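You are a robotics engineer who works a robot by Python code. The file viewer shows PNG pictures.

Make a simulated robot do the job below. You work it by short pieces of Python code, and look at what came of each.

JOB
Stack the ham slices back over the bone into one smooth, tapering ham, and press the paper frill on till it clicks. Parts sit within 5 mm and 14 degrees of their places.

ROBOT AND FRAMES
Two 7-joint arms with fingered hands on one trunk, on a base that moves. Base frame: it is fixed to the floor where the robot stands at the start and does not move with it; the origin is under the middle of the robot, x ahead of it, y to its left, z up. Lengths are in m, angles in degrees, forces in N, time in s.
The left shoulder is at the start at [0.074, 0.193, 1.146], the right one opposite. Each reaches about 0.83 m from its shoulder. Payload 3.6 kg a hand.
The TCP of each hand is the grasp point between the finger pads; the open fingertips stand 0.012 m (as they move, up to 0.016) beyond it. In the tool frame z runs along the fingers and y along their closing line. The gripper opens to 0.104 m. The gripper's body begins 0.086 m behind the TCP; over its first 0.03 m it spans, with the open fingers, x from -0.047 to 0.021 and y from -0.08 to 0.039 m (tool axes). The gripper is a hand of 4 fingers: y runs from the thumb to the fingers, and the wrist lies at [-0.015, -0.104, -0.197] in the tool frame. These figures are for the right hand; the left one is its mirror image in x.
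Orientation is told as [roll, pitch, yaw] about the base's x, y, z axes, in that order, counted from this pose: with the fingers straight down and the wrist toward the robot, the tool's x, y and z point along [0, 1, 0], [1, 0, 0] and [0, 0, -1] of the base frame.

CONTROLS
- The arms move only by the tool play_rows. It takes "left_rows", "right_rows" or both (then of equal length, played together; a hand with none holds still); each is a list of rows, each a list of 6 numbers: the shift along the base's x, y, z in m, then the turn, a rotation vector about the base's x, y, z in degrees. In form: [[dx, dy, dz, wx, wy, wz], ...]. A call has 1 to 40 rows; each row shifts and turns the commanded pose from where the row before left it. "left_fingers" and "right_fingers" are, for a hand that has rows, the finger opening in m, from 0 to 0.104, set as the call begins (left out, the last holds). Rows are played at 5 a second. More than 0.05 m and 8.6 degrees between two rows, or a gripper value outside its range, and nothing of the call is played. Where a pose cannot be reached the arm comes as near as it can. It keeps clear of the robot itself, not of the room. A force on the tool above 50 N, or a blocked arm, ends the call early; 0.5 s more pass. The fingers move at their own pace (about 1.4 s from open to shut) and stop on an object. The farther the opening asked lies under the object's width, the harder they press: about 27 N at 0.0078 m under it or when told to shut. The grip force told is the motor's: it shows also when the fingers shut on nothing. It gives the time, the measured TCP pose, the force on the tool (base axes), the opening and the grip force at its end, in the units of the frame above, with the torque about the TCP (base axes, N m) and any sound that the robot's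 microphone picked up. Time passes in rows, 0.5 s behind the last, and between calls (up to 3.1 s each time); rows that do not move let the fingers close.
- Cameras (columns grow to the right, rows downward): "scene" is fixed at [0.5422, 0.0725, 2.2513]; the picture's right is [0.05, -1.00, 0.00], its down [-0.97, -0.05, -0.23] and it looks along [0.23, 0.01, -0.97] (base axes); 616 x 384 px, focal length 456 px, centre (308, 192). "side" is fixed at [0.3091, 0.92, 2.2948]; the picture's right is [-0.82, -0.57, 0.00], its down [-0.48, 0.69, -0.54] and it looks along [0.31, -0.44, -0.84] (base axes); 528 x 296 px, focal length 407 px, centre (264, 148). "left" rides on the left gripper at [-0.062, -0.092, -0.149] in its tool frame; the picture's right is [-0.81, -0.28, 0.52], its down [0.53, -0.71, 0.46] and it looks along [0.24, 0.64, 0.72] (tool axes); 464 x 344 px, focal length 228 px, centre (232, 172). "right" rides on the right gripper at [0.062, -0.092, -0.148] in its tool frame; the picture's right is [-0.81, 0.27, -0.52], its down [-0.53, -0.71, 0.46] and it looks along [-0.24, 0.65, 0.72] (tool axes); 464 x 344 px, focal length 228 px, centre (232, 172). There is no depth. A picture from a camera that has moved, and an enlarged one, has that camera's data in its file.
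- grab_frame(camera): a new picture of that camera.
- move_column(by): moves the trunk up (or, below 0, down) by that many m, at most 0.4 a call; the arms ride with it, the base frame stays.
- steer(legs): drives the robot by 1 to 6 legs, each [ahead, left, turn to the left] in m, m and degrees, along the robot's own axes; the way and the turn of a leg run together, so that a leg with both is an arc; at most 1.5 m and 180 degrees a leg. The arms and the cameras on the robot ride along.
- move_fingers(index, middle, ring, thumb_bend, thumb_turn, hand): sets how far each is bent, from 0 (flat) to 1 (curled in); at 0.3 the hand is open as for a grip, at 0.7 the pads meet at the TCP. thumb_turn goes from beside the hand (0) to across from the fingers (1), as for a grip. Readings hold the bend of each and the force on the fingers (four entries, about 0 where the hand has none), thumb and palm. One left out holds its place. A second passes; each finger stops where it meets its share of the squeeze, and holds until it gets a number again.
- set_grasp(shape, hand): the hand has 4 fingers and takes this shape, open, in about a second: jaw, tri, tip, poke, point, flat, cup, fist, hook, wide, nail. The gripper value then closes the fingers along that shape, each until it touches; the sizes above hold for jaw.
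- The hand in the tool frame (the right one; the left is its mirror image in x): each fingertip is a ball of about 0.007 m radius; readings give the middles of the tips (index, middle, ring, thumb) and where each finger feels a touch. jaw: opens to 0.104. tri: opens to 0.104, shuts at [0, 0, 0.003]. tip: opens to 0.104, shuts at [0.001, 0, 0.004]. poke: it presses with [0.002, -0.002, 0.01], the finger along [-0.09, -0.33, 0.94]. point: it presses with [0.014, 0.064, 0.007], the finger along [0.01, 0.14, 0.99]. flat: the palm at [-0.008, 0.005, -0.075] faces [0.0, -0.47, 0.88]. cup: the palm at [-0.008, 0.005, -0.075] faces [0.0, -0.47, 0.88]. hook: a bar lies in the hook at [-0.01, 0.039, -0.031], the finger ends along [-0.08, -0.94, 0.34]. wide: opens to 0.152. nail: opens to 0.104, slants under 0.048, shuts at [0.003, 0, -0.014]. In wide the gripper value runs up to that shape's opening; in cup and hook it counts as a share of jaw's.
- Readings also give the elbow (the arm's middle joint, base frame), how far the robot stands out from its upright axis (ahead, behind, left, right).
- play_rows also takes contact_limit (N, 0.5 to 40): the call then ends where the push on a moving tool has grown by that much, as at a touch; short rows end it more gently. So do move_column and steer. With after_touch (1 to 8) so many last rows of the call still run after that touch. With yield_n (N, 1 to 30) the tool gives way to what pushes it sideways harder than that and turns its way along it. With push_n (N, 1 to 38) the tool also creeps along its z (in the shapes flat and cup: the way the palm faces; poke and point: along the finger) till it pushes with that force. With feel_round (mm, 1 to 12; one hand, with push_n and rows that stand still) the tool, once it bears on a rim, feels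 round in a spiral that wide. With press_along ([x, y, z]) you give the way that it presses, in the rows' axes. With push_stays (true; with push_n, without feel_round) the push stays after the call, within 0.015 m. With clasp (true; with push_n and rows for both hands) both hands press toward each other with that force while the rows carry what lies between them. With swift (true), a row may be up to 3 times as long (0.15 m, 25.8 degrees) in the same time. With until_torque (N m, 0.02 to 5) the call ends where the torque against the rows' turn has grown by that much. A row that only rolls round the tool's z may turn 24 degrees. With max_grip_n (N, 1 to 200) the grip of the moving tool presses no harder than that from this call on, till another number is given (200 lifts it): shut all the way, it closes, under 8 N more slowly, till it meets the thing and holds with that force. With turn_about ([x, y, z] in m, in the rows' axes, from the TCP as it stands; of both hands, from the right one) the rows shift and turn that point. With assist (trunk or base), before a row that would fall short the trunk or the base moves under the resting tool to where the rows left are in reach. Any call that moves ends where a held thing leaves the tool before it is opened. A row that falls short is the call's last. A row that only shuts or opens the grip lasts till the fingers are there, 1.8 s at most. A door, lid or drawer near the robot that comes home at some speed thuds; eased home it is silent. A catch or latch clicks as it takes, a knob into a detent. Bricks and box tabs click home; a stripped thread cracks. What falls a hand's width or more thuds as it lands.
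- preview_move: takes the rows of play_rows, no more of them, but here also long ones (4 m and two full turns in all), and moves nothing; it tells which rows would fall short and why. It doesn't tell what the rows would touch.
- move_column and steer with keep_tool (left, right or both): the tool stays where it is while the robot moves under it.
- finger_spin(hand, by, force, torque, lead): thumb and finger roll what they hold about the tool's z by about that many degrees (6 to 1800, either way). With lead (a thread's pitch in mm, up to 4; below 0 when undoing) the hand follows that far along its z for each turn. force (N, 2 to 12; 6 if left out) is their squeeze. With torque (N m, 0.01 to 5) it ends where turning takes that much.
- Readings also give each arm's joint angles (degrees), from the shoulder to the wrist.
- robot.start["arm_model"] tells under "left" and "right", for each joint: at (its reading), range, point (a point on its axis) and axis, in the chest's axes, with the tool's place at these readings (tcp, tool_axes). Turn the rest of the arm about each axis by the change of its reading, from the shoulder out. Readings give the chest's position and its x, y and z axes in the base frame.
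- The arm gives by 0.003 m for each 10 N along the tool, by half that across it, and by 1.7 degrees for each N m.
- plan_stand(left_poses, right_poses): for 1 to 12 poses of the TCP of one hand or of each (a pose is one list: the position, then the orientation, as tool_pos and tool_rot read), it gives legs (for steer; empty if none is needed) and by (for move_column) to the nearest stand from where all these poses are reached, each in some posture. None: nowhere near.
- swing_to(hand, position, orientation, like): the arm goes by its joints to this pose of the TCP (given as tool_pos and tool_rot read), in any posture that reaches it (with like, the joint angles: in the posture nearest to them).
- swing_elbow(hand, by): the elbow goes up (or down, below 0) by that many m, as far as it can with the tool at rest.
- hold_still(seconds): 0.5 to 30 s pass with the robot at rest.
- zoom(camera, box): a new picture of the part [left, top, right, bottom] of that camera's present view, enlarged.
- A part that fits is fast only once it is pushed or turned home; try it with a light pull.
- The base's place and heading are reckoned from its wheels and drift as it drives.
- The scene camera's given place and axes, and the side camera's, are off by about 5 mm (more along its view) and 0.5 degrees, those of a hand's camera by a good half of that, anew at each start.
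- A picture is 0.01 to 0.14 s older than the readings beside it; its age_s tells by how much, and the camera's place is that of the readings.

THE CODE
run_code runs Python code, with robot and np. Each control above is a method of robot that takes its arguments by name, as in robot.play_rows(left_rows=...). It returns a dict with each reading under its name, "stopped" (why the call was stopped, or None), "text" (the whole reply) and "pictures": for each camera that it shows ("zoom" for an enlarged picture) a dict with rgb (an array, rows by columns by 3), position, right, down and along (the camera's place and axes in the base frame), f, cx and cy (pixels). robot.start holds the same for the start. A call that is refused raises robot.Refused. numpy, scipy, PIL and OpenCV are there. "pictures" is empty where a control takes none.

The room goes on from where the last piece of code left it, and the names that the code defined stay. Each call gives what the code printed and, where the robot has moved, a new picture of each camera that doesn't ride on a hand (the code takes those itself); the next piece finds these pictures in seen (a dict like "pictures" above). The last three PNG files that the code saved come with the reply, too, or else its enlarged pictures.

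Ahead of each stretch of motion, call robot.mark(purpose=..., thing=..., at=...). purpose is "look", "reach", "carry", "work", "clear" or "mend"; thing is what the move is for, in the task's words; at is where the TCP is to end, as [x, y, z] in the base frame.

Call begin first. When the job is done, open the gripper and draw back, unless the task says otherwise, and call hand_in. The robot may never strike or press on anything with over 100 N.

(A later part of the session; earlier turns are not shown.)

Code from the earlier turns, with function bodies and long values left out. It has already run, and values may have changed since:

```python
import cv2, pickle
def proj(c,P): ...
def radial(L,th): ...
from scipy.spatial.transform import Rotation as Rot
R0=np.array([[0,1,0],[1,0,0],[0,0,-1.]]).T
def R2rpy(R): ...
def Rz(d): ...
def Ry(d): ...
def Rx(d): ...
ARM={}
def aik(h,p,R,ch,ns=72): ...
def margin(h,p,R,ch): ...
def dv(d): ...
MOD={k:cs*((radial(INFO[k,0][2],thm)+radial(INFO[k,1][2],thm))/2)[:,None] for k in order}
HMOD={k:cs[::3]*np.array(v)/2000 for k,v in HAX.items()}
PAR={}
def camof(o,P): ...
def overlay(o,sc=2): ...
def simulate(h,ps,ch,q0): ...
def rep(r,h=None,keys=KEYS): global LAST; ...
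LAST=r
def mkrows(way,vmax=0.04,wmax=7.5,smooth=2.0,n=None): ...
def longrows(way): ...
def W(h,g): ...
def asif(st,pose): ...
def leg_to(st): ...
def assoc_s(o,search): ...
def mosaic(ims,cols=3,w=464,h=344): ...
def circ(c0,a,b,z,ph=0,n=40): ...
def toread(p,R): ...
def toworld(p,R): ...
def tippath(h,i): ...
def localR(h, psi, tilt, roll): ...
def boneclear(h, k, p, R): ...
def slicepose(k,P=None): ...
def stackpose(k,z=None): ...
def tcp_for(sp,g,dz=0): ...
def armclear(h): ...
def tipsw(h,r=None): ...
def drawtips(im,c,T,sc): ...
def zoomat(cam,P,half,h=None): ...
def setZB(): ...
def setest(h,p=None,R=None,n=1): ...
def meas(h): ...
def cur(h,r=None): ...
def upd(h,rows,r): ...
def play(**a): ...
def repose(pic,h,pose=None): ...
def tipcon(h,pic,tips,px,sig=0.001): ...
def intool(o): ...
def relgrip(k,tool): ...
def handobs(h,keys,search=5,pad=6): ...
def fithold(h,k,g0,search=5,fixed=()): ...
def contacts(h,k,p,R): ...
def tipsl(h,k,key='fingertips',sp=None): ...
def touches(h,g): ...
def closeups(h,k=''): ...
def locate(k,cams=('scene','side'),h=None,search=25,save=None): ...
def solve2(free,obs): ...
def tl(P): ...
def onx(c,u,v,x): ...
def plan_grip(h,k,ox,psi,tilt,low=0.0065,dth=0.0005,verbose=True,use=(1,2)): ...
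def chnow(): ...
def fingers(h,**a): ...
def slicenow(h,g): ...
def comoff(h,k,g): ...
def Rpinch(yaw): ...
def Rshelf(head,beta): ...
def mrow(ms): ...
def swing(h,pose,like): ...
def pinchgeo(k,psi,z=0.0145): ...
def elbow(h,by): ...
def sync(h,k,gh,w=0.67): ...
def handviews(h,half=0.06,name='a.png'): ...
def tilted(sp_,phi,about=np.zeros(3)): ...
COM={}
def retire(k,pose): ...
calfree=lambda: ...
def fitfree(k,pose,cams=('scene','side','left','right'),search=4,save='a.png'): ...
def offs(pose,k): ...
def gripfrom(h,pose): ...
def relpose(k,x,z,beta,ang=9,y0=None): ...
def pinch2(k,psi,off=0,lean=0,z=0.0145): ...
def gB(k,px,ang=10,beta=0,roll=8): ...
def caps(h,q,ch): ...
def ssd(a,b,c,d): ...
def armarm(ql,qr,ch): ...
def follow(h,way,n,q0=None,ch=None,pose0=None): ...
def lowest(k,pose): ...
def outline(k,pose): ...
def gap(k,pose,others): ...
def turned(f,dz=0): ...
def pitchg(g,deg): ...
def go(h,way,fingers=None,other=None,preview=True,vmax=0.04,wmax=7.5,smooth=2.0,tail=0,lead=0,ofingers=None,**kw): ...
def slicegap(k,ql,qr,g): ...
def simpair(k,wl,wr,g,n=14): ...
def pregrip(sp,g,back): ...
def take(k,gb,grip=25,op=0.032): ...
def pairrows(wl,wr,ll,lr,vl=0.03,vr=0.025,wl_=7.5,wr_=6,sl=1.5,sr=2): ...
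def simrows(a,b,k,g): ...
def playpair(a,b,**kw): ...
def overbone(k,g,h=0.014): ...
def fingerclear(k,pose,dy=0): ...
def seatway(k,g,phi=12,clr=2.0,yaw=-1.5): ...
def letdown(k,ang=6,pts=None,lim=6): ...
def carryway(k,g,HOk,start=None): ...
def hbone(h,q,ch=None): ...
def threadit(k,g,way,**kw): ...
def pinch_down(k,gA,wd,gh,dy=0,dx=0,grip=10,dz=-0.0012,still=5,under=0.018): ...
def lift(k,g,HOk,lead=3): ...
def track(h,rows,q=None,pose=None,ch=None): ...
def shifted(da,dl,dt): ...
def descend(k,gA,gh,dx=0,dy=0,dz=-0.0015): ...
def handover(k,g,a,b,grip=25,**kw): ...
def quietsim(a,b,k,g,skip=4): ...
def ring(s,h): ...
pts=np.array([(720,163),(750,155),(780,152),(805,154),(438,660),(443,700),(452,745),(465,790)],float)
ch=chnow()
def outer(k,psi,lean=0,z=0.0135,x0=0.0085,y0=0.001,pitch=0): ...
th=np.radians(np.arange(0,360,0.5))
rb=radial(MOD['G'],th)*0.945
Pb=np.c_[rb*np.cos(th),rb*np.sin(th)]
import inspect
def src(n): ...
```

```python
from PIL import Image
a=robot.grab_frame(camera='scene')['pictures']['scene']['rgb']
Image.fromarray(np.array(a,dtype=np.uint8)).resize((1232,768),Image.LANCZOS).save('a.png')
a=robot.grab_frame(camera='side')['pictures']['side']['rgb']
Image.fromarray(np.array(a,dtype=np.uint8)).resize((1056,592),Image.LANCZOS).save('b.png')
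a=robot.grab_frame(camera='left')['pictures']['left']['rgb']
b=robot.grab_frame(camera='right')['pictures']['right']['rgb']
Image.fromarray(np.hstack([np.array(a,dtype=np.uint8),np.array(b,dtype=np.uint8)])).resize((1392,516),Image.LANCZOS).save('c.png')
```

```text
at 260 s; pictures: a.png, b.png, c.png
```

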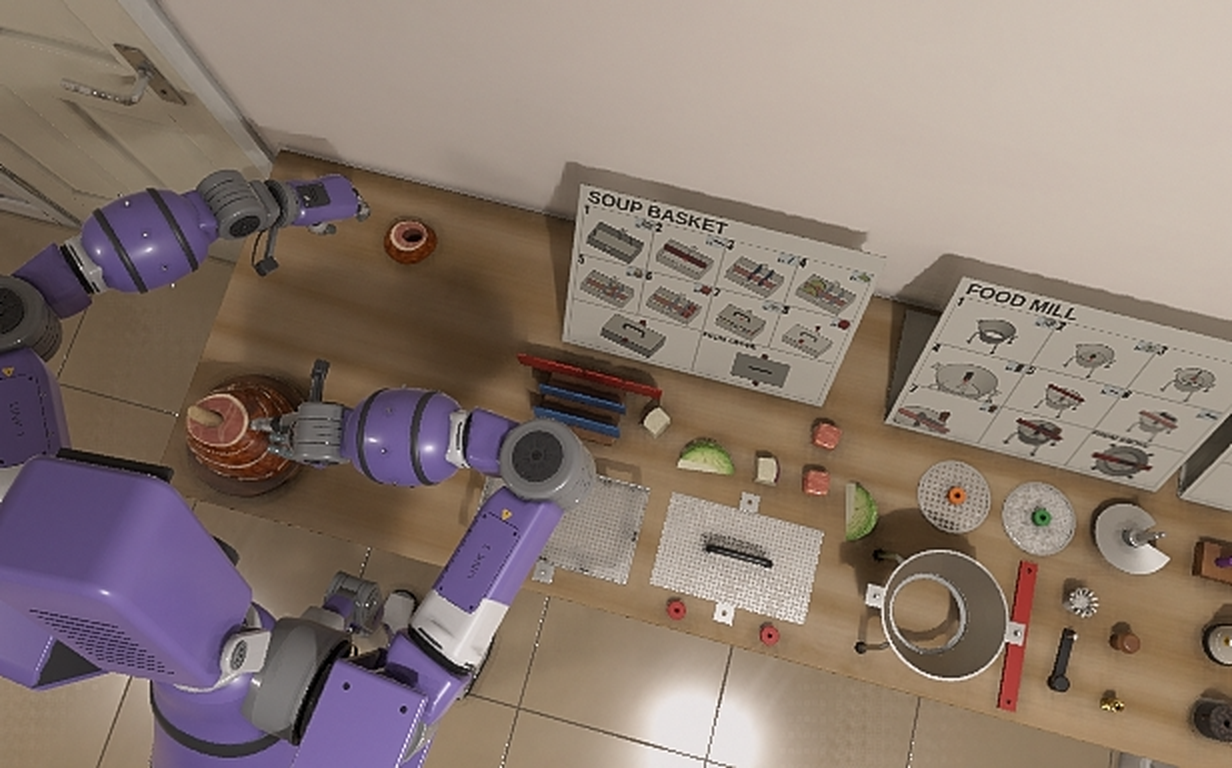

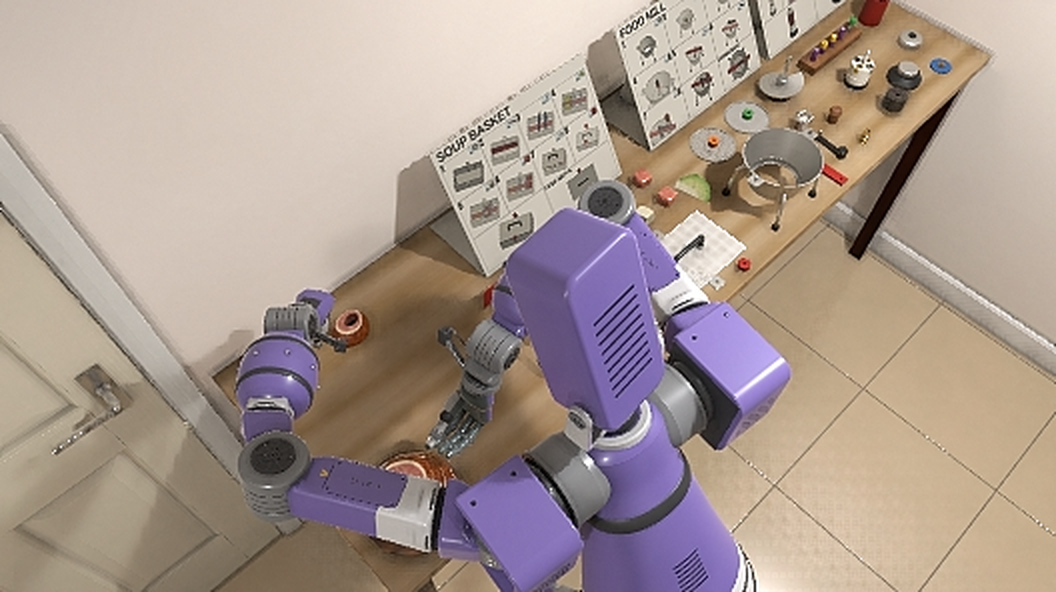

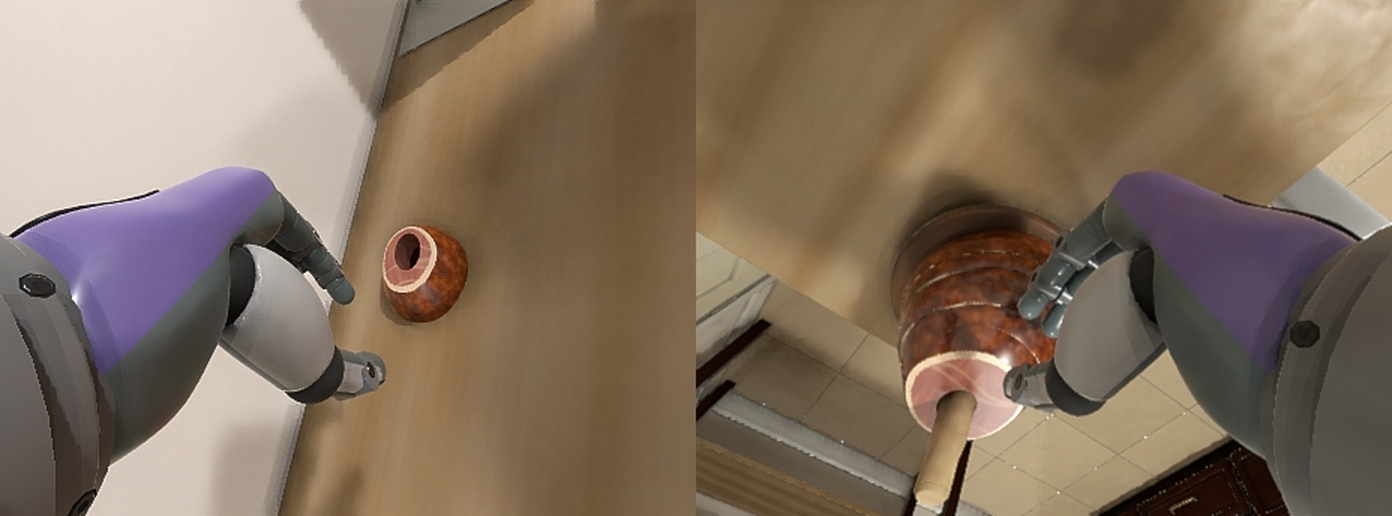

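```python
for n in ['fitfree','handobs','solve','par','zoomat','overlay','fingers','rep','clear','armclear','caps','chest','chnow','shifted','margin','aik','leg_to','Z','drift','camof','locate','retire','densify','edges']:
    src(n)
sp=slicepose('B'); print(sp)
print(LAST['left_fingertips'])
```

```text
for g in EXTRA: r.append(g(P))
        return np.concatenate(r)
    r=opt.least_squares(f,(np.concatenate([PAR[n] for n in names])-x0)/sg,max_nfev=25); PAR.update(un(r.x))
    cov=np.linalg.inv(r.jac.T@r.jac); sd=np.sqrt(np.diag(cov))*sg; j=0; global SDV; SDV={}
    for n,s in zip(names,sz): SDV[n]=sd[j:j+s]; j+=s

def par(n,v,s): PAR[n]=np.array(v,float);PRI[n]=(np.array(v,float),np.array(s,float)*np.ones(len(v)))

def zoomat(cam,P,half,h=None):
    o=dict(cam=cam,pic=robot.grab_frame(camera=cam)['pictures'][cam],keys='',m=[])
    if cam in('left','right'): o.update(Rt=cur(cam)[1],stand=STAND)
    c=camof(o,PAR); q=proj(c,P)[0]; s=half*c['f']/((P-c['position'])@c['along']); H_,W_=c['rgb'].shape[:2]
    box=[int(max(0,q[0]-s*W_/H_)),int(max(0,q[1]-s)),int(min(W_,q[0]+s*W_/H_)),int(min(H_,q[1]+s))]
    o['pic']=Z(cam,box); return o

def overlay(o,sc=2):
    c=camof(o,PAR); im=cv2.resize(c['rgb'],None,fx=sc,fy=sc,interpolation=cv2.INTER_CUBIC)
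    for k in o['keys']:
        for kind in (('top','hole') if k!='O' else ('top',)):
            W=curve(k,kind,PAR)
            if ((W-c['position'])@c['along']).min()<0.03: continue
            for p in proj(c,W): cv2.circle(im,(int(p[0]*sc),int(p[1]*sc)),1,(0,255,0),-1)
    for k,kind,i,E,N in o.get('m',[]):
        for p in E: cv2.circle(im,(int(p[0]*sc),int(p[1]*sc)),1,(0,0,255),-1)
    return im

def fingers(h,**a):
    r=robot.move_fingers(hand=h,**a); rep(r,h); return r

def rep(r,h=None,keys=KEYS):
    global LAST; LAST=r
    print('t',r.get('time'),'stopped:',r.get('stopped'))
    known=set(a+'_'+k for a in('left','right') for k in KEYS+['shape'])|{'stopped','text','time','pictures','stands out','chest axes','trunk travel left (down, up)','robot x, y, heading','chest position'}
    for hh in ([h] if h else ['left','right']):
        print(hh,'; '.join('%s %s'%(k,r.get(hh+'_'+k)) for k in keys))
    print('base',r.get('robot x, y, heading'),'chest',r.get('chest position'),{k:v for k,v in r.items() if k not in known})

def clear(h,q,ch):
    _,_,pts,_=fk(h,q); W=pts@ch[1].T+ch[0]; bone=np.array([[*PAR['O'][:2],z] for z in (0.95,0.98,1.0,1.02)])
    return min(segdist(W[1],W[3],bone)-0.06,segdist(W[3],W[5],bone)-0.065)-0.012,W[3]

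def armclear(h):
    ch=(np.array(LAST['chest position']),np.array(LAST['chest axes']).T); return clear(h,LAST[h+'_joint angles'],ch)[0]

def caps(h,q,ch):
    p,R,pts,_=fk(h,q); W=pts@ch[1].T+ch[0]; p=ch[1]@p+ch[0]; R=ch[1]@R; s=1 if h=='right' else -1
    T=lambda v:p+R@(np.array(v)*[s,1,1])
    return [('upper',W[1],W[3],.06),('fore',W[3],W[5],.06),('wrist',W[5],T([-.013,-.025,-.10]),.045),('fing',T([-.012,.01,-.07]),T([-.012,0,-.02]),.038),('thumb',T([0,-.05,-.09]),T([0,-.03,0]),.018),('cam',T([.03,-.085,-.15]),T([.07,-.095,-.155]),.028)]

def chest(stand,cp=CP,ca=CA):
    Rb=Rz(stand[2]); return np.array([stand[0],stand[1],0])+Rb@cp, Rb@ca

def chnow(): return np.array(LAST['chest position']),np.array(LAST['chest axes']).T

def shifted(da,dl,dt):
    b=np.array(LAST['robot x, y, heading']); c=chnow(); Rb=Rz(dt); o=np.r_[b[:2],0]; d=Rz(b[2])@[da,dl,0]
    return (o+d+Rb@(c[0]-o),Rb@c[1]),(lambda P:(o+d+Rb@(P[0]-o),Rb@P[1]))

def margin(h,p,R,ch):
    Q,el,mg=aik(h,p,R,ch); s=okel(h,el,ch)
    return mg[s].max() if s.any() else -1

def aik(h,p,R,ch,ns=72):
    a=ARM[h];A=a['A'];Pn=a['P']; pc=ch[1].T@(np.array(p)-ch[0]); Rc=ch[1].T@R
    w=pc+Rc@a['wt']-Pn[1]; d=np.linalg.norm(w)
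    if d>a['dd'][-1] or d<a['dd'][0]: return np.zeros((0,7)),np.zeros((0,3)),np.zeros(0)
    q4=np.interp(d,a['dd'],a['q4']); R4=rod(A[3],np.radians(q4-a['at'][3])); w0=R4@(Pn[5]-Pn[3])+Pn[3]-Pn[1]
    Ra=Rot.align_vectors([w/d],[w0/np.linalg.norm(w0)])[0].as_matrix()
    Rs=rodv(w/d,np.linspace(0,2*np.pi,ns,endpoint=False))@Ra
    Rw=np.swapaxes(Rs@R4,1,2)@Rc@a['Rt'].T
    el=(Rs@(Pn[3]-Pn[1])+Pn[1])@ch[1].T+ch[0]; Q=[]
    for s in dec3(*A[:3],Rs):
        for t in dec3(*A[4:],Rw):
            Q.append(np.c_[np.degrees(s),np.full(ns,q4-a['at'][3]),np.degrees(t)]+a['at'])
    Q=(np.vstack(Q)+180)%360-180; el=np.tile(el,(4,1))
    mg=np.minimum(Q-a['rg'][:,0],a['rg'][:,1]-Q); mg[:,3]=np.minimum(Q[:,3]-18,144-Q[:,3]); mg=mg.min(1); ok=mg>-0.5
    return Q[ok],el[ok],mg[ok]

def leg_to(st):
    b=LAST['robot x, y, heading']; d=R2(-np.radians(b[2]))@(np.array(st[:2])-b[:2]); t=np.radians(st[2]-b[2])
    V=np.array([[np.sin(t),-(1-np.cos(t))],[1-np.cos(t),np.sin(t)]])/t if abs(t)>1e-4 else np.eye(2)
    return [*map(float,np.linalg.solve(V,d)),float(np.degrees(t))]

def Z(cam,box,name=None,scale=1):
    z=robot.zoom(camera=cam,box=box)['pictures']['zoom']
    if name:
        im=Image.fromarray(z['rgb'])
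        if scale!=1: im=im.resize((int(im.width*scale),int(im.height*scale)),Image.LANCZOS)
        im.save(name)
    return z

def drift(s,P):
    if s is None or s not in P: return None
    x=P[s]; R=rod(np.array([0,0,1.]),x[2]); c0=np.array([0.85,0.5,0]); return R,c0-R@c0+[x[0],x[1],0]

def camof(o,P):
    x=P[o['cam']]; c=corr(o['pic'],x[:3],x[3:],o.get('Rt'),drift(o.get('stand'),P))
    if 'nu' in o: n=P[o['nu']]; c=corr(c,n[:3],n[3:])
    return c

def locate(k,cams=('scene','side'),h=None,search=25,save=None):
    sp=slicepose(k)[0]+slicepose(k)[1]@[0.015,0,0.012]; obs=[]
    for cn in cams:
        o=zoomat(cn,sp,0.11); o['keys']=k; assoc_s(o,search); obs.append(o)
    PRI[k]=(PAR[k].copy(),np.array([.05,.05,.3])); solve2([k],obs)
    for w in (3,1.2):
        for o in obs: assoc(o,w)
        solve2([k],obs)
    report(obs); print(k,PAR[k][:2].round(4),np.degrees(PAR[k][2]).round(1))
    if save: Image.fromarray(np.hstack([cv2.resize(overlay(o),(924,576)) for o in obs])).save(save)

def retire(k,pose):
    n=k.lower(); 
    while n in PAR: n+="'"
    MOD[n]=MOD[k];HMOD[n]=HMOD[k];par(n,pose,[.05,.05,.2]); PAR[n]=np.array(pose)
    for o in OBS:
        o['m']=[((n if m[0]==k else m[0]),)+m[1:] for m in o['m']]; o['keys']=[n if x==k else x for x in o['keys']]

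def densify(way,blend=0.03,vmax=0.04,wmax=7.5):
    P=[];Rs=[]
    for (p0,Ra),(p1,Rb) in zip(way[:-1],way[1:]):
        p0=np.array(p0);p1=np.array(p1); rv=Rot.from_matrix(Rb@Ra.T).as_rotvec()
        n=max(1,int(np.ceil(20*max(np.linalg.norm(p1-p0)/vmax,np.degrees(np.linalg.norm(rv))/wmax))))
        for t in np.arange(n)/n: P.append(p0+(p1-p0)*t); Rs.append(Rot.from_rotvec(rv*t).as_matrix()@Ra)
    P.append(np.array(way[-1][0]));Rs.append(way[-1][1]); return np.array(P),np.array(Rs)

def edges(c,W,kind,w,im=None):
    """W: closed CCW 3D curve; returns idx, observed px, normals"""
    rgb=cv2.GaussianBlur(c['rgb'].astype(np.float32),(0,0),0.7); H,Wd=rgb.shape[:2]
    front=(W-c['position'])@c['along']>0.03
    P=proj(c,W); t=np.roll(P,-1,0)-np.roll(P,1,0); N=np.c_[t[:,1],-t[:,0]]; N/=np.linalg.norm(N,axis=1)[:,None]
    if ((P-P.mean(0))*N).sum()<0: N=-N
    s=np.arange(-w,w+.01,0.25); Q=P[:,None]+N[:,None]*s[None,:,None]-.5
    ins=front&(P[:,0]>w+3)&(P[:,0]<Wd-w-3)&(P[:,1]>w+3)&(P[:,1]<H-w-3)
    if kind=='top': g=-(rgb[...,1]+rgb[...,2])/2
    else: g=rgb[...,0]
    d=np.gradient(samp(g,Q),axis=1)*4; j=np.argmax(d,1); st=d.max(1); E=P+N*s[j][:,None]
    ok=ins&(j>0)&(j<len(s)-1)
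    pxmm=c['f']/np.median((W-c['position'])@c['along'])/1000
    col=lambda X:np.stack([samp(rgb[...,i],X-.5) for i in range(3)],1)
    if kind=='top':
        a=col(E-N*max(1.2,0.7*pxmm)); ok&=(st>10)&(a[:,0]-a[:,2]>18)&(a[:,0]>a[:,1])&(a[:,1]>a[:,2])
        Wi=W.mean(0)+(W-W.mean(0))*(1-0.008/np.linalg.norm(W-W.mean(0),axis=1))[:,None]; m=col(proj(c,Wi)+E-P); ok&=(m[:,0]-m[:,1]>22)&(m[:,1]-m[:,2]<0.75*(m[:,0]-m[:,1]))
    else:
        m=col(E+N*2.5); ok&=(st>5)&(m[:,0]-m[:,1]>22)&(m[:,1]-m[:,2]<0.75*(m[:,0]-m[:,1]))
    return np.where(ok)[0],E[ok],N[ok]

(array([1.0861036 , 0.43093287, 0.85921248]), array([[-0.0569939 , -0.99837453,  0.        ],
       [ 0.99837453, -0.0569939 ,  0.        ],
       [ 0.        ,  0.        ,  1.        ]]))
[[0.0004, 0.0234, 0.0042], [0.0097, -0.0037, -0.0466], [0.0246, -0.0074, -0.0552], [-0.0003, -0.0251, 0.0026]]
at 260 s; pictures: none, as the robot has not moved
```

```python
P=sp[0]+sp[1]@[0.009,0,0.012]
ims=[]
def ring(k,s,h,pose):
    c=MOD[k]*PAR['sc'][0]
    return np.c_[c*s,np.full(len(c),h)]@pose[1].T+pose[0]
for cam in ('left','scene','side'):
    o=zoomat(cam,P,0.06); c=camof(o,PAR); im=cv2.resize(c['rgb'],None,fx=2,fy=2,interpolation=cv2.INTER_CUBIC)
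    for k,s,h,col in (('B',1,0.026,(0,255,0)),('G',1,0,(0,255,255)),('G',.945,0.009,(0,0,255))):
        for q in proj(c,ring(k,s,h,sp))[::2]*2: cv2.circle(im,(int(q[0]),int(q[1])),1,col,-1)
    ims.append(im); print(im.shape)
Image.fromarray(ims[0]).save('a.png');Image.fromarray(ims[1]).save('b.png');Image.fromarray(ims[2]).save('c.png')
print((MOD['G']*1000)[::6].round(1).tolist()); print((MOD['B']*1000)[::6].round(1).tolist()); print((HMOD['B']*1000)[::6].round(1).tolist())
```

```text
(688, 928, 3)
(768, 1232, 3)
(592, 1056, 3)
[[-34.5, -0.0], [-32.9, -10.7], [-27.9, -20.3], [-20.3, -27.9], [-10.7, -33.0], [0.0, -35.6], [11.8, -36.4], [25.7, -35.3], [39.8, -28.9], [49.8, -16.2], [53.3, 0.0], [49.1, 16.0], [38.6, 28.1], [25.9, 35.7], [12.7, 39.2], [0.0, 37.8], [-10.7, 32.9], [-19.4, 26.7], [-26.8, 19.5], [-32.2, 10.5]]
[[-22.7, -0.0], [-21.6, -7.0], [-18.3, -13.3], [-13.4, -18.4], [-7.1, -21.7], [0.0, -23.4], [7.8, -24.0], [16.8, -23.2], [26.1, -18.9], [32.8, -10.6], [34.9, 0.0], [32.2, 10.4], [25.6, 18.6], [17.2, 23.6], [8.4, 25.9], [0.0, 25.0], [-7.1, 21.7], [-12.8, 17.7], [-17.8, 12.9], [-21.3, 6.9]]
[[-16.6, -0.0], [-9.7, -9.7], [5.1, -11.4], [15.7, -3.7], [13.4, 7.0], [0.0, 12.0], [-13.4, 7.0]]
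at 260 s; pictures: a.png, b.png, c.png
```

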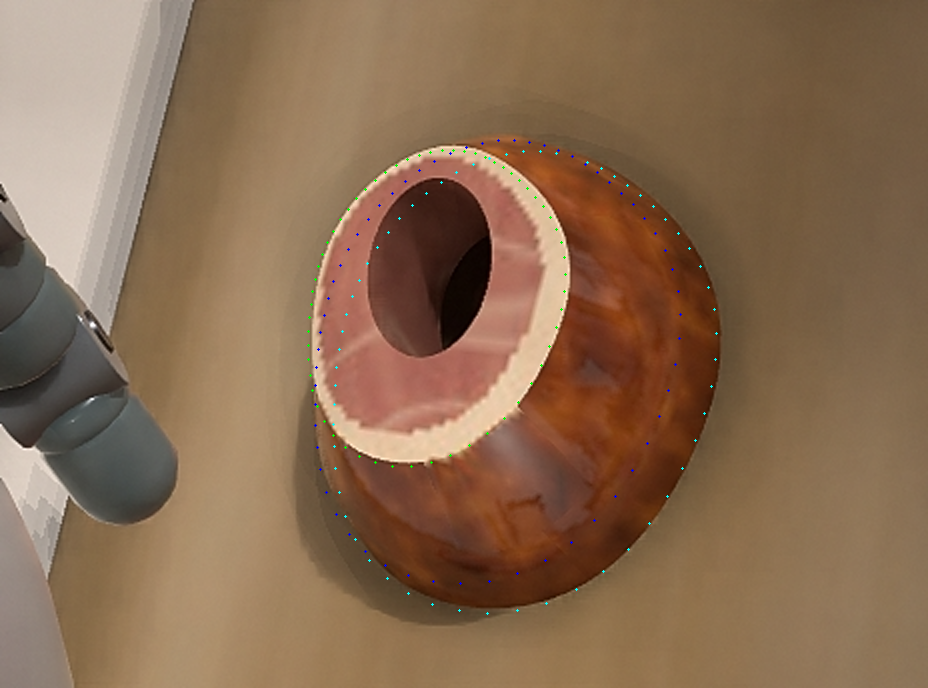

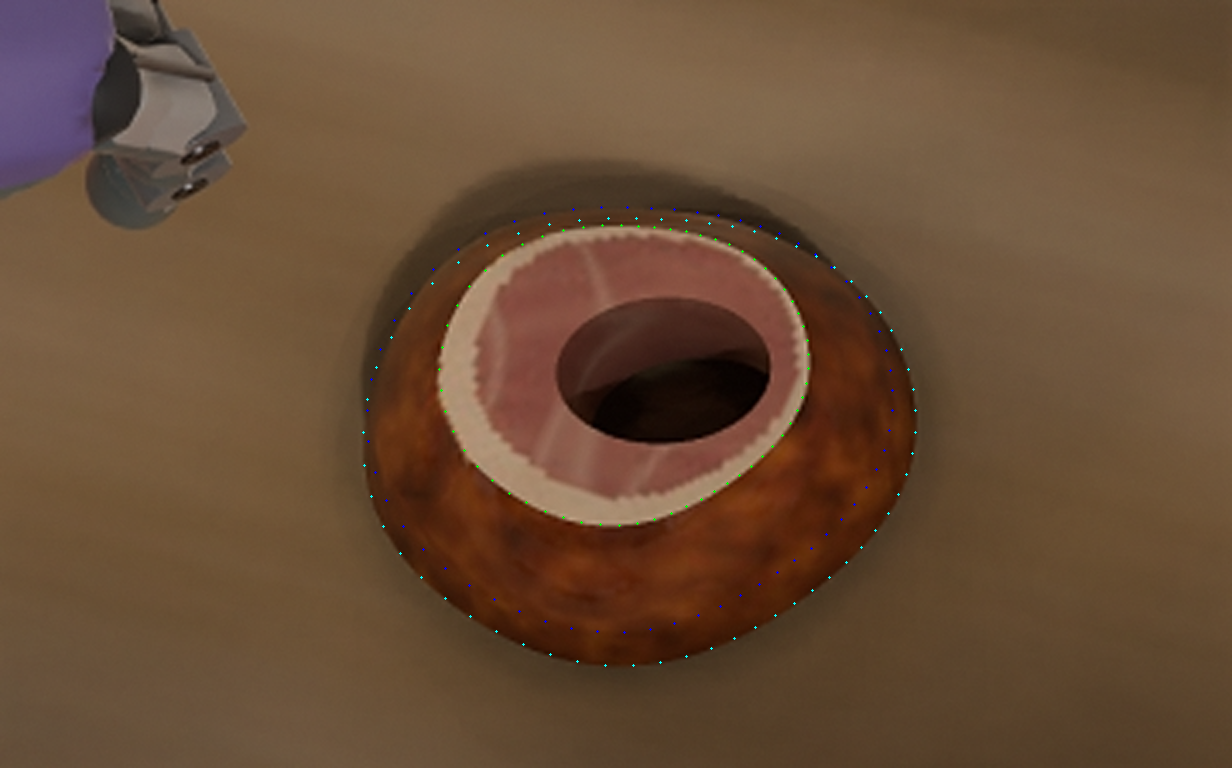

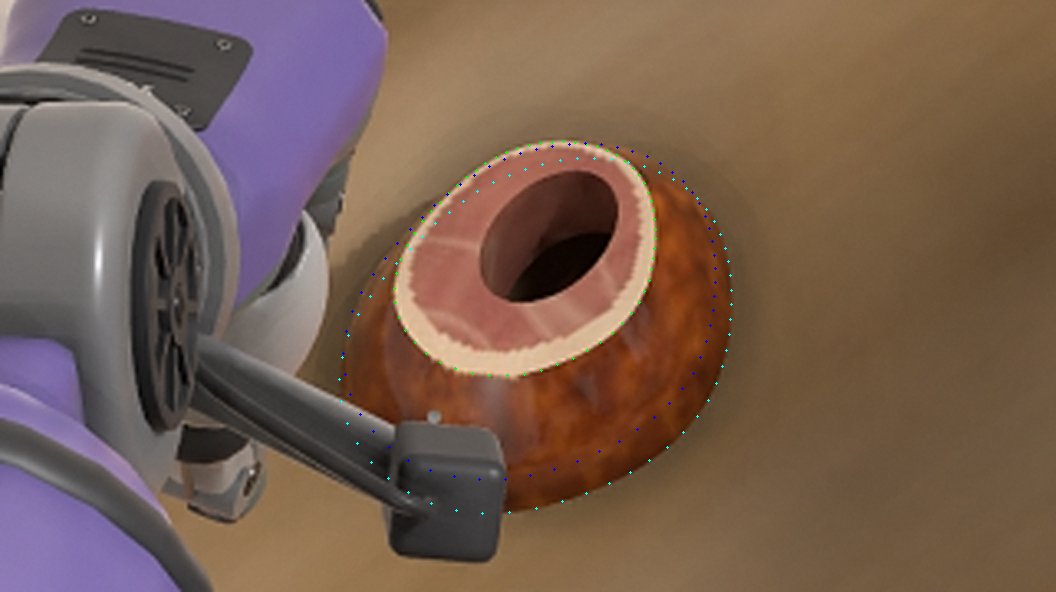

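```python
gB=outer('B',-92,0,z=0.0140,x0=0.009,y0=0.0014)
T=tcp_for(sp,gB); print(T[0],R2rpy(T[1]))
robot.mark(purpose='reach',thing='end slice of the ham',at=[float(x) for x in T[0]])
r=robot.set_grasp(shape='tri',hand='left'); rep(r,'left')
```

```text
[1.08678157 0.44733353 0.87321248] [0.        0.        1.7324843]
t 260.7 stopped: None
left tool_pos [1.0696, 0.5186, 0.9706]; tool_rot [9.9, 0.1, -61.9]; contact_force [-0.2, 0.6, -0.1]; ft_torque [0.01, -0.02, -0.02]; gripper_width 0.0953; grasp_force 0.0; bend [0.32, 0.35, 0.95, 0.33, 0.97]; finger forces [0.0, 0.0, 0.0, 0.0, 0.0, 0.0]; fingertips [[-0.008, 0.0574, 0.0031], [0.0097, 0.0526, 0.0057], [0.0246, -0.0074, -0.0552], [0.0004, -0.0585, 0.0017]]; joint angles [116.5, 45.6, -109.0, 81.2, 93.0, -36.8, -12.2]; elbow [0.8075, 0.8023, 1.2406]
base [0.4106, 0.512, -17.2] chest [0.4449, 0.4992, 1.2386] {}
at 261 s; pictures: scene, side
```

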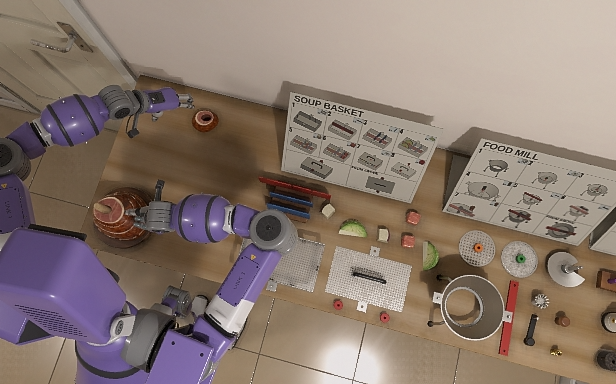

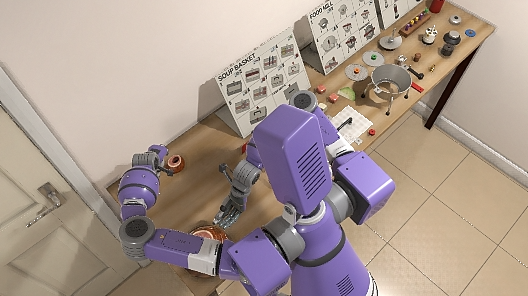

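```python
print(robot.grab_frame(camera='left').keys())
def handcam(h,pose):
    s=1 if h=='right' else -1
    p,R=pose
    return dict(position=p+R@[0.062*s,-0.092,-0.148],right=R@[-0.81,0.27*s,-0.52*s],down=R@[-0.53*s,-0.71,0.46],along=R@[-0.24*s,0.65,0.72],f=228,cx=232,cy=172)
bone=np.array([[0.7531,0.6654,z] for z in (0.975,1.03,1.06)])
for pos,hd,b in (((0.775,0.45,0.985),84,8),((0.775,0.48,0.96),84,0),((0.78,0.48,0.96),90,-5),((0.76,0.48,0.97),95,5),((0.80,0.45,0.97),100,0)):
    pose=(np.array(pos),Rshelf(hd,b)); print(pos,hd,b,proj(handcam('right',pose),bone).round(0).tolist(),margin('right',*pose,chnow()))
print(proj(handcam('right',cur('right')),bone).round(0).tolist())
# left path
S=stackpose('B')
T0=tcp_for(sp,gB); T1=tcp_for(S,gB)
print(T1[0],R2rpy(T1[1]))
def arc(n=8,z=1.075):
    y0=np.degrees(np.arctan2(T0[1][1,1],T0[1][0,1])); y1=np.degrees(np.arctan2(T1[1][1,1],T1[1][0,1]))-360
    out=[]
    for t in np.linspace(0,1,n+1)[1:]:
        p=T0[0]+(T1[0]-T0[0])*t; p[2]=T0[0][2]+0.03+(z-T0[0][2]-0.03)*min(1,t/0.7)
        out.append((p,Rpinch(y0+(y1-y0)*t)))
    return out
way=[(T0[0]+[0,0,0.03],T0[1]),T0,(T0[0]+[0,0,0.03],T0[1])]+arc()+[T1]
rows=mkrows([cur('left')]+way,0.03,7.5,1.5)
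tr=track('left',rows)
for q,m,p,R in tr[::3]: print(q.round(0),round(m),p.round(3),hbone('left',q))
```

```text
dict_keys(['stopped', 'text', 'taken', 'pictures'])
(0.775, 0.45, 0.985) 84 8 [[176.0, 289.0], [160.0, 333.0], [149.0, 363.0]] 25.29925779473183
(0.775, 0.48, 0.96) 84 0 [[183.0, 283.0], [164.0, 329.0], [152.0, 360.0]] 29.394399602449994
(0.78, 0.48, 0.96) 90 -5 [[178.0, 267.0], [158.0, 310.0], [146.0, 338.0]] 37.252258952036584
(0.76, 0.48, 0.97) 95 5 [[147.0, 272.0], [123.0, 319.0], [107.0, 352.0]] 31.536922078737632
(0.8, 0.45, 0.97) 100 0 [[157.0, 270.0], [138.0, 311.0], [125.0, 337.0]] 48.21333337886222
[[178.0, 269.0], [161.0, 328.0], [148.0, 376.0]]
[0.75344605 0.66112381 0.98913486] [  0.           0.         166.63467911]
[ 117.   45. -110.   81.   90.  -36.   -7.] 37 [1.071 0.517 0.968] (0.155, 'fore')
[ 114.   40. -110.   82.   67.  -39.   35.] 37 [1.076 0.493 0.945] (0.137, 'fore')
[ 109.   32. -107.   77.   54.  -51.   64.] 40 [1.082 0.468 0.922] (0.117, 'upper')
[ 105.   23. -106.   67.   52.  -58.   82.] 41 [1.087 0.447 0.889] (0.091, 'upper')
[ 109.   31. -107.   79.   53.  -55.   75.] 40 [1.069 0.459 0.916] (0.114, 'fore')
[ 113.   43. -108.   92.   60.  -45.   52.] 39 [1.032 0.483 0.944] (0.125, 'fore')
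[ 115.   53. -105.   99.   80.  -41.   17.] 42 [0.995 0.506 0.971] (0.136, 'fore')
[114.  59. -99. 101. 102. -48. -21.] 43 [0.957 0.531 0.999] (0.135, 'cam')
[111.  62. -90. 101. 116. -62. -47.] 43 [0.919 0.555 1.026] (0.143, 'cam')
[109.  63. -82. 101. 123. -78. -65.] 37 [0.882 0.579 1.054] (0.121, 'fing')
[109.  63. -79. 104. 127. -92. -79.] 23 [0.844 0.603 1.072] (0.085, 'fing')
[ 113.   64.  -84.  109.  130. -101.  -93.] 14 [0.807 0.627 1.075] (0.048, 'fing')
[ 119.   65.  -91.  118.  131. -107. -107.] 8 [0.77  0.651 1.075] (0.02, 'fing')
[ 118.   66.  -99.  123.  123. -103. -116.] 12 [0.753 0.661 1.026] (-0.03, 'fing')
at 263 s; pictures: none, as the robot has not moved
```

```python
print(ARM['left']['rg'])
for lean,pitch in ((0,0),(10,0),(-10,0),(0,8),(0,-8)):
    g=outer('B',-92,lean,z=0.014,x0=0.009,y0=0.0014,pitch=pitch); out=[]
    for dz in (0,0.07):
        p,R=tcp_for(S,g,dz); Q,el,mg=aik('left',p,R,chnow(),ns=180); j=np.argmax(mg); out.append((Q[j].round(0).tolist(),round(mg[j]),el[j].round(2).tolist()))
    print(lean,pitch,out)
for dz in (0.0,0.05,0.075):
    ch=(chnow()[0]+[0,0,dz],chnow()[1]); p,R=tcp_for(S,gB,0.07); Q,el,mg=aik('left',p,R,ch,ns=180); j=np.argmax(mg); print(dz,Q[j].round(0),mg[j])
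way=[(T0[0]+[0,0,0.03],T0[1]),T0,(T0[0]+[0,0,0.03],T0[1])]+arc(z=1.058)+[T1]
rows=mkrows([cur('left')]+way,0.03,7.5,1.5); print(len(rows))
big=np.array(rows); 
# merge rows in pairs for the preview
def merge(rows,k=2):
    out=[]
    for i in range(0,len(rows),k):
        p=np.zeros(3);R=np.eye(3)
        for w in rows[i:i+k]: p=p+w[:3]; R=Rot.from_rotvec(np.radians(w[3:])).as_matrix()@R
        out.append([*map(float,p),*map(float,np.degrees(Rot.from_matrix(R).as_rotvec()))])
    return out
print(robot.preview_move(left_rows=merge(rows))['text'])
```

```text
[[ -66.  170.]
 [ -23.  147.]
 [-147.  147.]
 [   2.  144.]
 [-164.  164.]
 [-115.  115.]
 [-172.  172.]]
0 0 [([130.0, 62.0, -121.0, 123.0, 122.0, -92.0, -122.0], 21, [0.75, 0.88, 1.27]), ([-26.0, 122.0, 44.0, 123.0, 134.0, -93.0, -126.0], 21, [0.74, 0.88, 1.34])]
10 0 [([126.0, 69.0, -116.0, 122.0, 123.0, -92.0, -131.0], 22, [0.73, 0.91, 1.25]), ([-23.0, 117.0, 41.0, 122.0, 137.0, -92.0, -135.0], 22, [0.72, 0.9, 1.33])]
-10 0 [([131.0, 55.0, -123.0, 123.0, 120.0, -93.0, -113.0], 21, [0.78, 0.85, 1.28]), ([-30.0, 128.0, 48.0, 123.0, 133.0, -95.0, -117.0], 19, [0.76, 0.85, 1.34])]
0 8 [([107.0, 69.0, -91.0, 129.0, 111.0, -99.0, -114.0], 15, [0.74, 0.9, 1.22]), ([136.0, 68.0, -109.0, 129.0, 125.0, -100.0, -115.0], 15, [0.73, 0.9, 1.28])]
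0 -8 [([-44.0, 125.0, 48.0, 116.0, 130.0, -91.0, -130.0], 22, [0.77, 0.85, 1.29]), ([-28.0, 127.0, 41.0, 117.0, 141.0, -96.0, -131.0], 19, [0.75, 0.85, 1.35])]
0.0 [ -26.  122.   44.  123.  134.  -93. -126.] 20.899382288646848
0.05 [ 137.   61. -125.  123.  125.  -93. -123.] 20.88832717892751
0.075 [ 128.   62. -120.  122.  121.  -92. -122.] 21.520008852886974
41
every row is in reach
left fingertips at the last pose, as now bent (base frame): [[0.698, 0.684, 0.986], [0.693, 0.666, 0.985], [0.754, 0.636, 1.044], [0.811, 0.648, 0.987]]
at 265 s; pictures: scene, side
```

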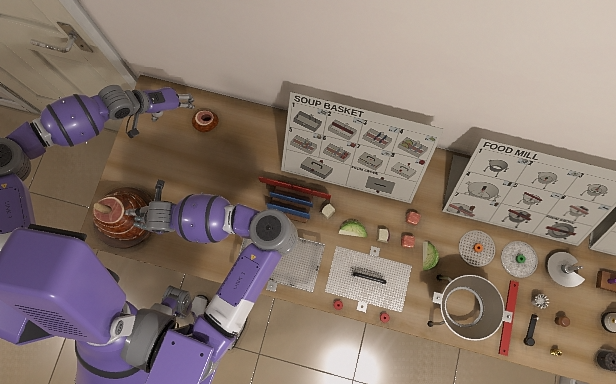

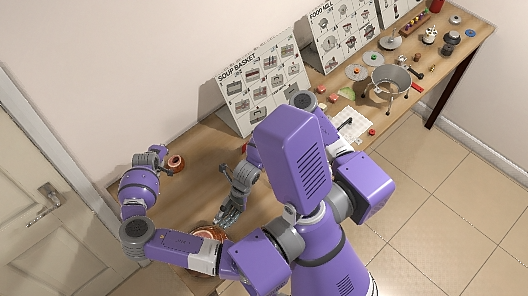

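```python
pr,Rr=cur('right')
wr=[(pr+[0.003,-0.05,0.008],Rr),(np.array([0.785,0.46,0.985]),Rshelf(92,6))]
wl=[(T0[0]+[0,0,0.05],T0[1]),(T0[0]+[0,0,0.022],T0[1])]
a,b=pairrows(wl,wr,0,0,vl=0.025,vr=0.02,wl_=7.5,wr_=5)
tl=track('left',a); tr=track('right',b)
print(len(a),min(armarm(x[0],y[0],chnow()) for x,y in zip(tl,tr)),min(x[1] for x in tl),min(x[1] for x in tr),tr[-1][0].round(0))
r=playpair(a,b,left_fingers=0.088)
print(tipsw('left').round(4)); touches('left',relgrip('B',toworld(*cur('left'))))
o=zoomat('left',P,0.075); o['keys']='B'; Image.fromarray(overlay(o)).save('a.png')
```

```text
12 (np.float64(0.087), 'cam', 'cam') 34.62025369611621 19.426734416061095 [ 96.  41. -94. 110. -68.  48. -56.]
t 269.7 stopped: None
left tool_pos [1.0873, 0.447, 0.8941]; tool_rot [0.1, 0.0, 1.9]; contact_force [0.2, 0.8, -0.3]; ft_torque [0.01, 0.01, -0.03]; gripper_width 0.0876; grasp_force 0.0; bend [0.36, 0.36, 0.95, 0.37, 0.98]; finger forces [0.0, 0.0, 0.1, 0.1, 0.0, 0.1]; fingertips [[-0.0092, 0.0516, 0.0036], [0.01, 0.052, 0.0044], [0.0246, -0.0074, -0.0552], [0.0001, -0.0519, 0.003]]; joint angles [107.1, 22.5, -110.6, 67.4, 54.4, -56.7, 83.3]; elbow [0.8287, 0.6804, 1.1978]
right tool_pos [0.7852, 0.4595, 0.9854]; tool_rot [-0.8, 84.2, -88.9]; contact_force [0.4, -1.3, 0.7]; ft_torque [-0.01, 0.02, 0.02]; gripper_width 0.0272; grasp_force 0.0; bend [0.68, 0.7, 0.7, 0.58, 1.0]; finger forces [0.0, 0.0, 0.0, 0.0, 0.1, 0.0]; fingertips [[0.0071, 0.0114, 0.0041], [-0.0102, 0.008, 0.0046], [-0.0271, 0.0057, 0.0002], [-0.0014, -0.0306, 0.0033]]; joint angles [97.8, 40.9, -96.0, 109.9, -66.4, 46.4, -57.2]; elbow [0.5881, 0.0609, 1.1693]
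base [0.4106, 0.512, -17.2] chest [0.4448, 0.5006, 1.2403] {"left joints allow a turn about the tool's z of": [40.0, -50.0], "right joints allow a turn about the tool's z of": [360.0, -220.0]}
arm-bone 0.115
[[1.1361 0.4318 0.8914]
 [1.136  0.451  0.8906]
 [1.0763 0.4642 0.9502]
 [1.0324 0.4387 0.892 ]]
   index [ -2.  -49.9  32.2] touch None
   middle [ 17.1 -51.   31.4] touch None
   ring [33.8  7.9 91. ] touch None
   thumb [10.8 53.2 32.8] touch None
at 270 s; pictures: scene, side, a.png
```

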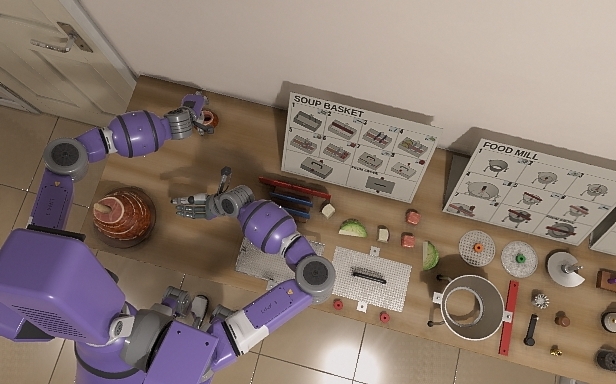

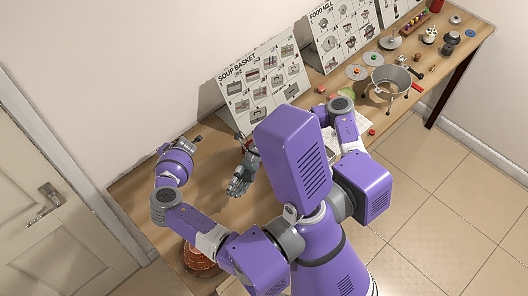

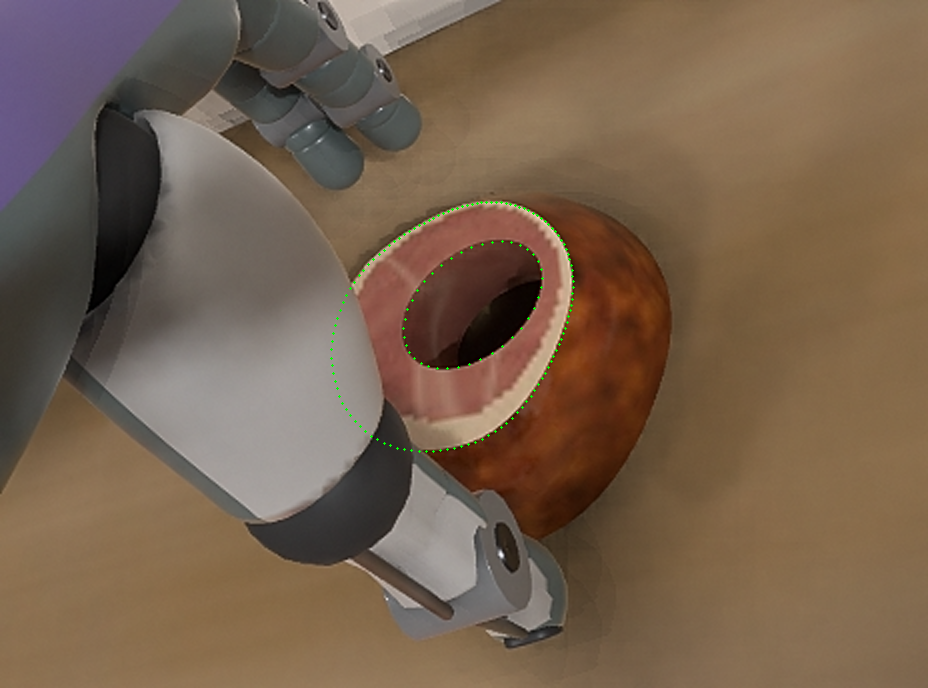

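```python
Tg=(T0[0]+[0,0,-0.0005],T0[1])
r=go('left',[Tg],vmax=0.005,smooth=1,contact_limit=3)
touches('left',relgrip('B',toworld(*cur('left'))))
```

```text
t 271.3 stopped: None
left tool_pos [1.0877, 0.4472, 0.8722]; tool_rot [0.1, 0.0, 1.8]; contact_force [0.5, 0.4, 0.2]; ft_torque [0.0, 0.03, 0.01]; gripper_width 0.0876; grasp_force 0.0; bend [0.36, 0.36, 0.95, 0.37, 0.98]; finger forces [0.0, 0.0, 0.0, 0.1, 0.1, 0.0]; fingertips [[-0.0092, 0.0516, 0.0036], [0.01, 0.052, 0.0044], [0.0246, -0.0074, -0.0552], [0.0001, -0.0519, 0.003]]; joint angles [104.4, 21.5, -110.7, 64.9, 52.7, -54.9, 83.8]; elbow [0.8269, 0.6776, 1.1889]
base [0.4106, 0.512, -17.2] chest [0.4449, 0.5006, 1.2403] {"left joints allow a turn about the tool's z of": [40.0, -50.0]}
6 rows; reading off target mm [ 0.9 -0.1 -0.5] deg [0.1  0.   0.07] arm-bone 0.101
   index [ -2.  -50.    9.8] touch None
   middle [ 17.2 -51.1   9. ] touch None
   ring [33.8  7.8 68.6] touch None
   thumb [10.9 53.1 10.4] touch None
at 271 s; pictures: scene, side
```

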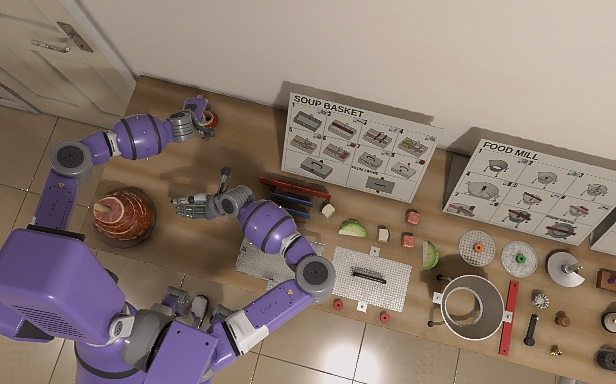

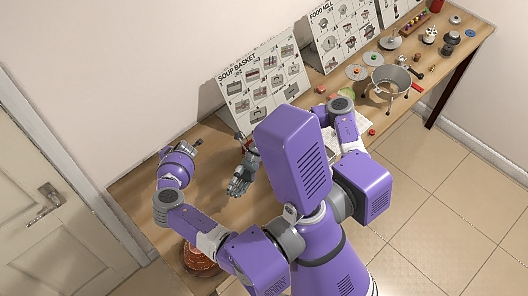

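```python
r=play(left_rows=[[0,0,-0.0007,0,0,0]]*3,contact_limit=1.5)
touches('left',relgrip('B',toworld(*cur('left'))))
if abs(r['left_contact_force'][2])<5:
    r=play(left_rows=[[0]*6]*7,left_fingers=0.05,max_grip_n=12)
    touches('left',relgrip('B',toworld(*cur('left'))))
    o=zoomat('left',P,0.06); o['keys']='B'; Image.fromarray(overlay(o)).save('a.png')
```

```text
t 272.7 stopped: stopped in row 3 (left hand): the force on the tool changed by as much as was asked; the commanded pose now lies on the row's line, as far along as the tool got
left tool_pos [1.0873, 0.4473, 0.8719]; tool_rot [0.1, -0.1, 1.9]; contact_force [0.0, -0.1, 0.8]; ft_torque [0.01, -0.03, 0.01]; gripper_width 0.0875; grasp_force 0.1; bend [0.36, 0.36, 0.95, 0.37, 0.98]; finger forces [0.0, 0.4, 0.1, 0.0, 0.0, 0.1]; fingertips [[-0.0092, 0.0516, 0.0036], [0.01, 0.052, 0.0044], [0.0246, -0.0074, -0.0552], [0.0001, -0.0519, 0.003]]; joint angles [104.4, 21.6, -110.6, 65.1, 52.4, -55.0, 84.0]; elbow [0.8282, 0.6769, 1.1837]
base [0.4106, 0.512, -17.2] chest [0.4448, 0.5006, 1.2402] {'left_touch': [None, [0.0129, 0.0528, 0.0127], None, None], "left joints allow a turn about the tool's z of": [40.0, -50.0], 'stopped in row 3 (left hand)': "the force on the tool changed by as much as was asked; the commanded pose now lies on the row's line, as far along as the tool got"}
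  (estimate reset; reading-command mm [ 0.4 -0.   1.4] [ 0.1 -0.1  0.2] )
   index [ -1.9 -50.4   9.2] touch None
   middle [ 17.3 -51.4   8.4] touch [ 20.2 -52.3   0.1]
   ring [33.7  7.6 67.9] touch None
   thumb [10.7 52.7  9.6] touch None
t 274.8 stopped: None
left tool_pos [1.0873, 0.4471, 0.8724]; tool_rot [0.1, 0.0, 1.8]; contact_force [0.0, -0.3, 1.5]; ft_torque [0.0, -0.04, -0.01]; gripper_width 0.0643; grasp_force 12.0; bend [0.46, 0.45, 1.0, 0.45, 0.99]; finger forces [6.3, 4.8, 0.0, 0.0, 10.6, 0.0]; fingertips [[-0.0098, 0.0393, 0.0041], [0.0086, 0.039, 0.0042], [0.0252, -0.0045, -0.065], [-0.0001, -0.0413, 0.0035]]; joint angles [104.4, 21.6, -110.6, 65.1, 52.5, -55.0, 83.9]; elbow [0.8297, 0.6777, 1.1834]
base [0.4106, 0.512, -17.2] chest [0.4447, 0.5006, 1.2403] {'left_mean force': [0.11, 0.04, 1.34], 'left_touch': [[-0.0073, 0.0342, 0.0058], [0.0082, 0.0337, 0.0053], None, [-0.0007, -0.0354, 0.0041]], 'right_mean force': [0.14, 0.03, 0.13], "left joints allow a turn about the tool's z of": [40.0, -50.0]}
   index [ -2.2 -38.1   8.9] touch [  0.4 -33.1   7.2]
   middle [ 16.2 -38.4   8.8] touch [ 15.9 -33.1   7.7]
   ring [34.1  4.6 78. ] touch None
   thumb [10.1 42.2  9.4] touch [ 9.3 36.3  8.8]
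at 275 s; pictures: scene, side, a.png
```

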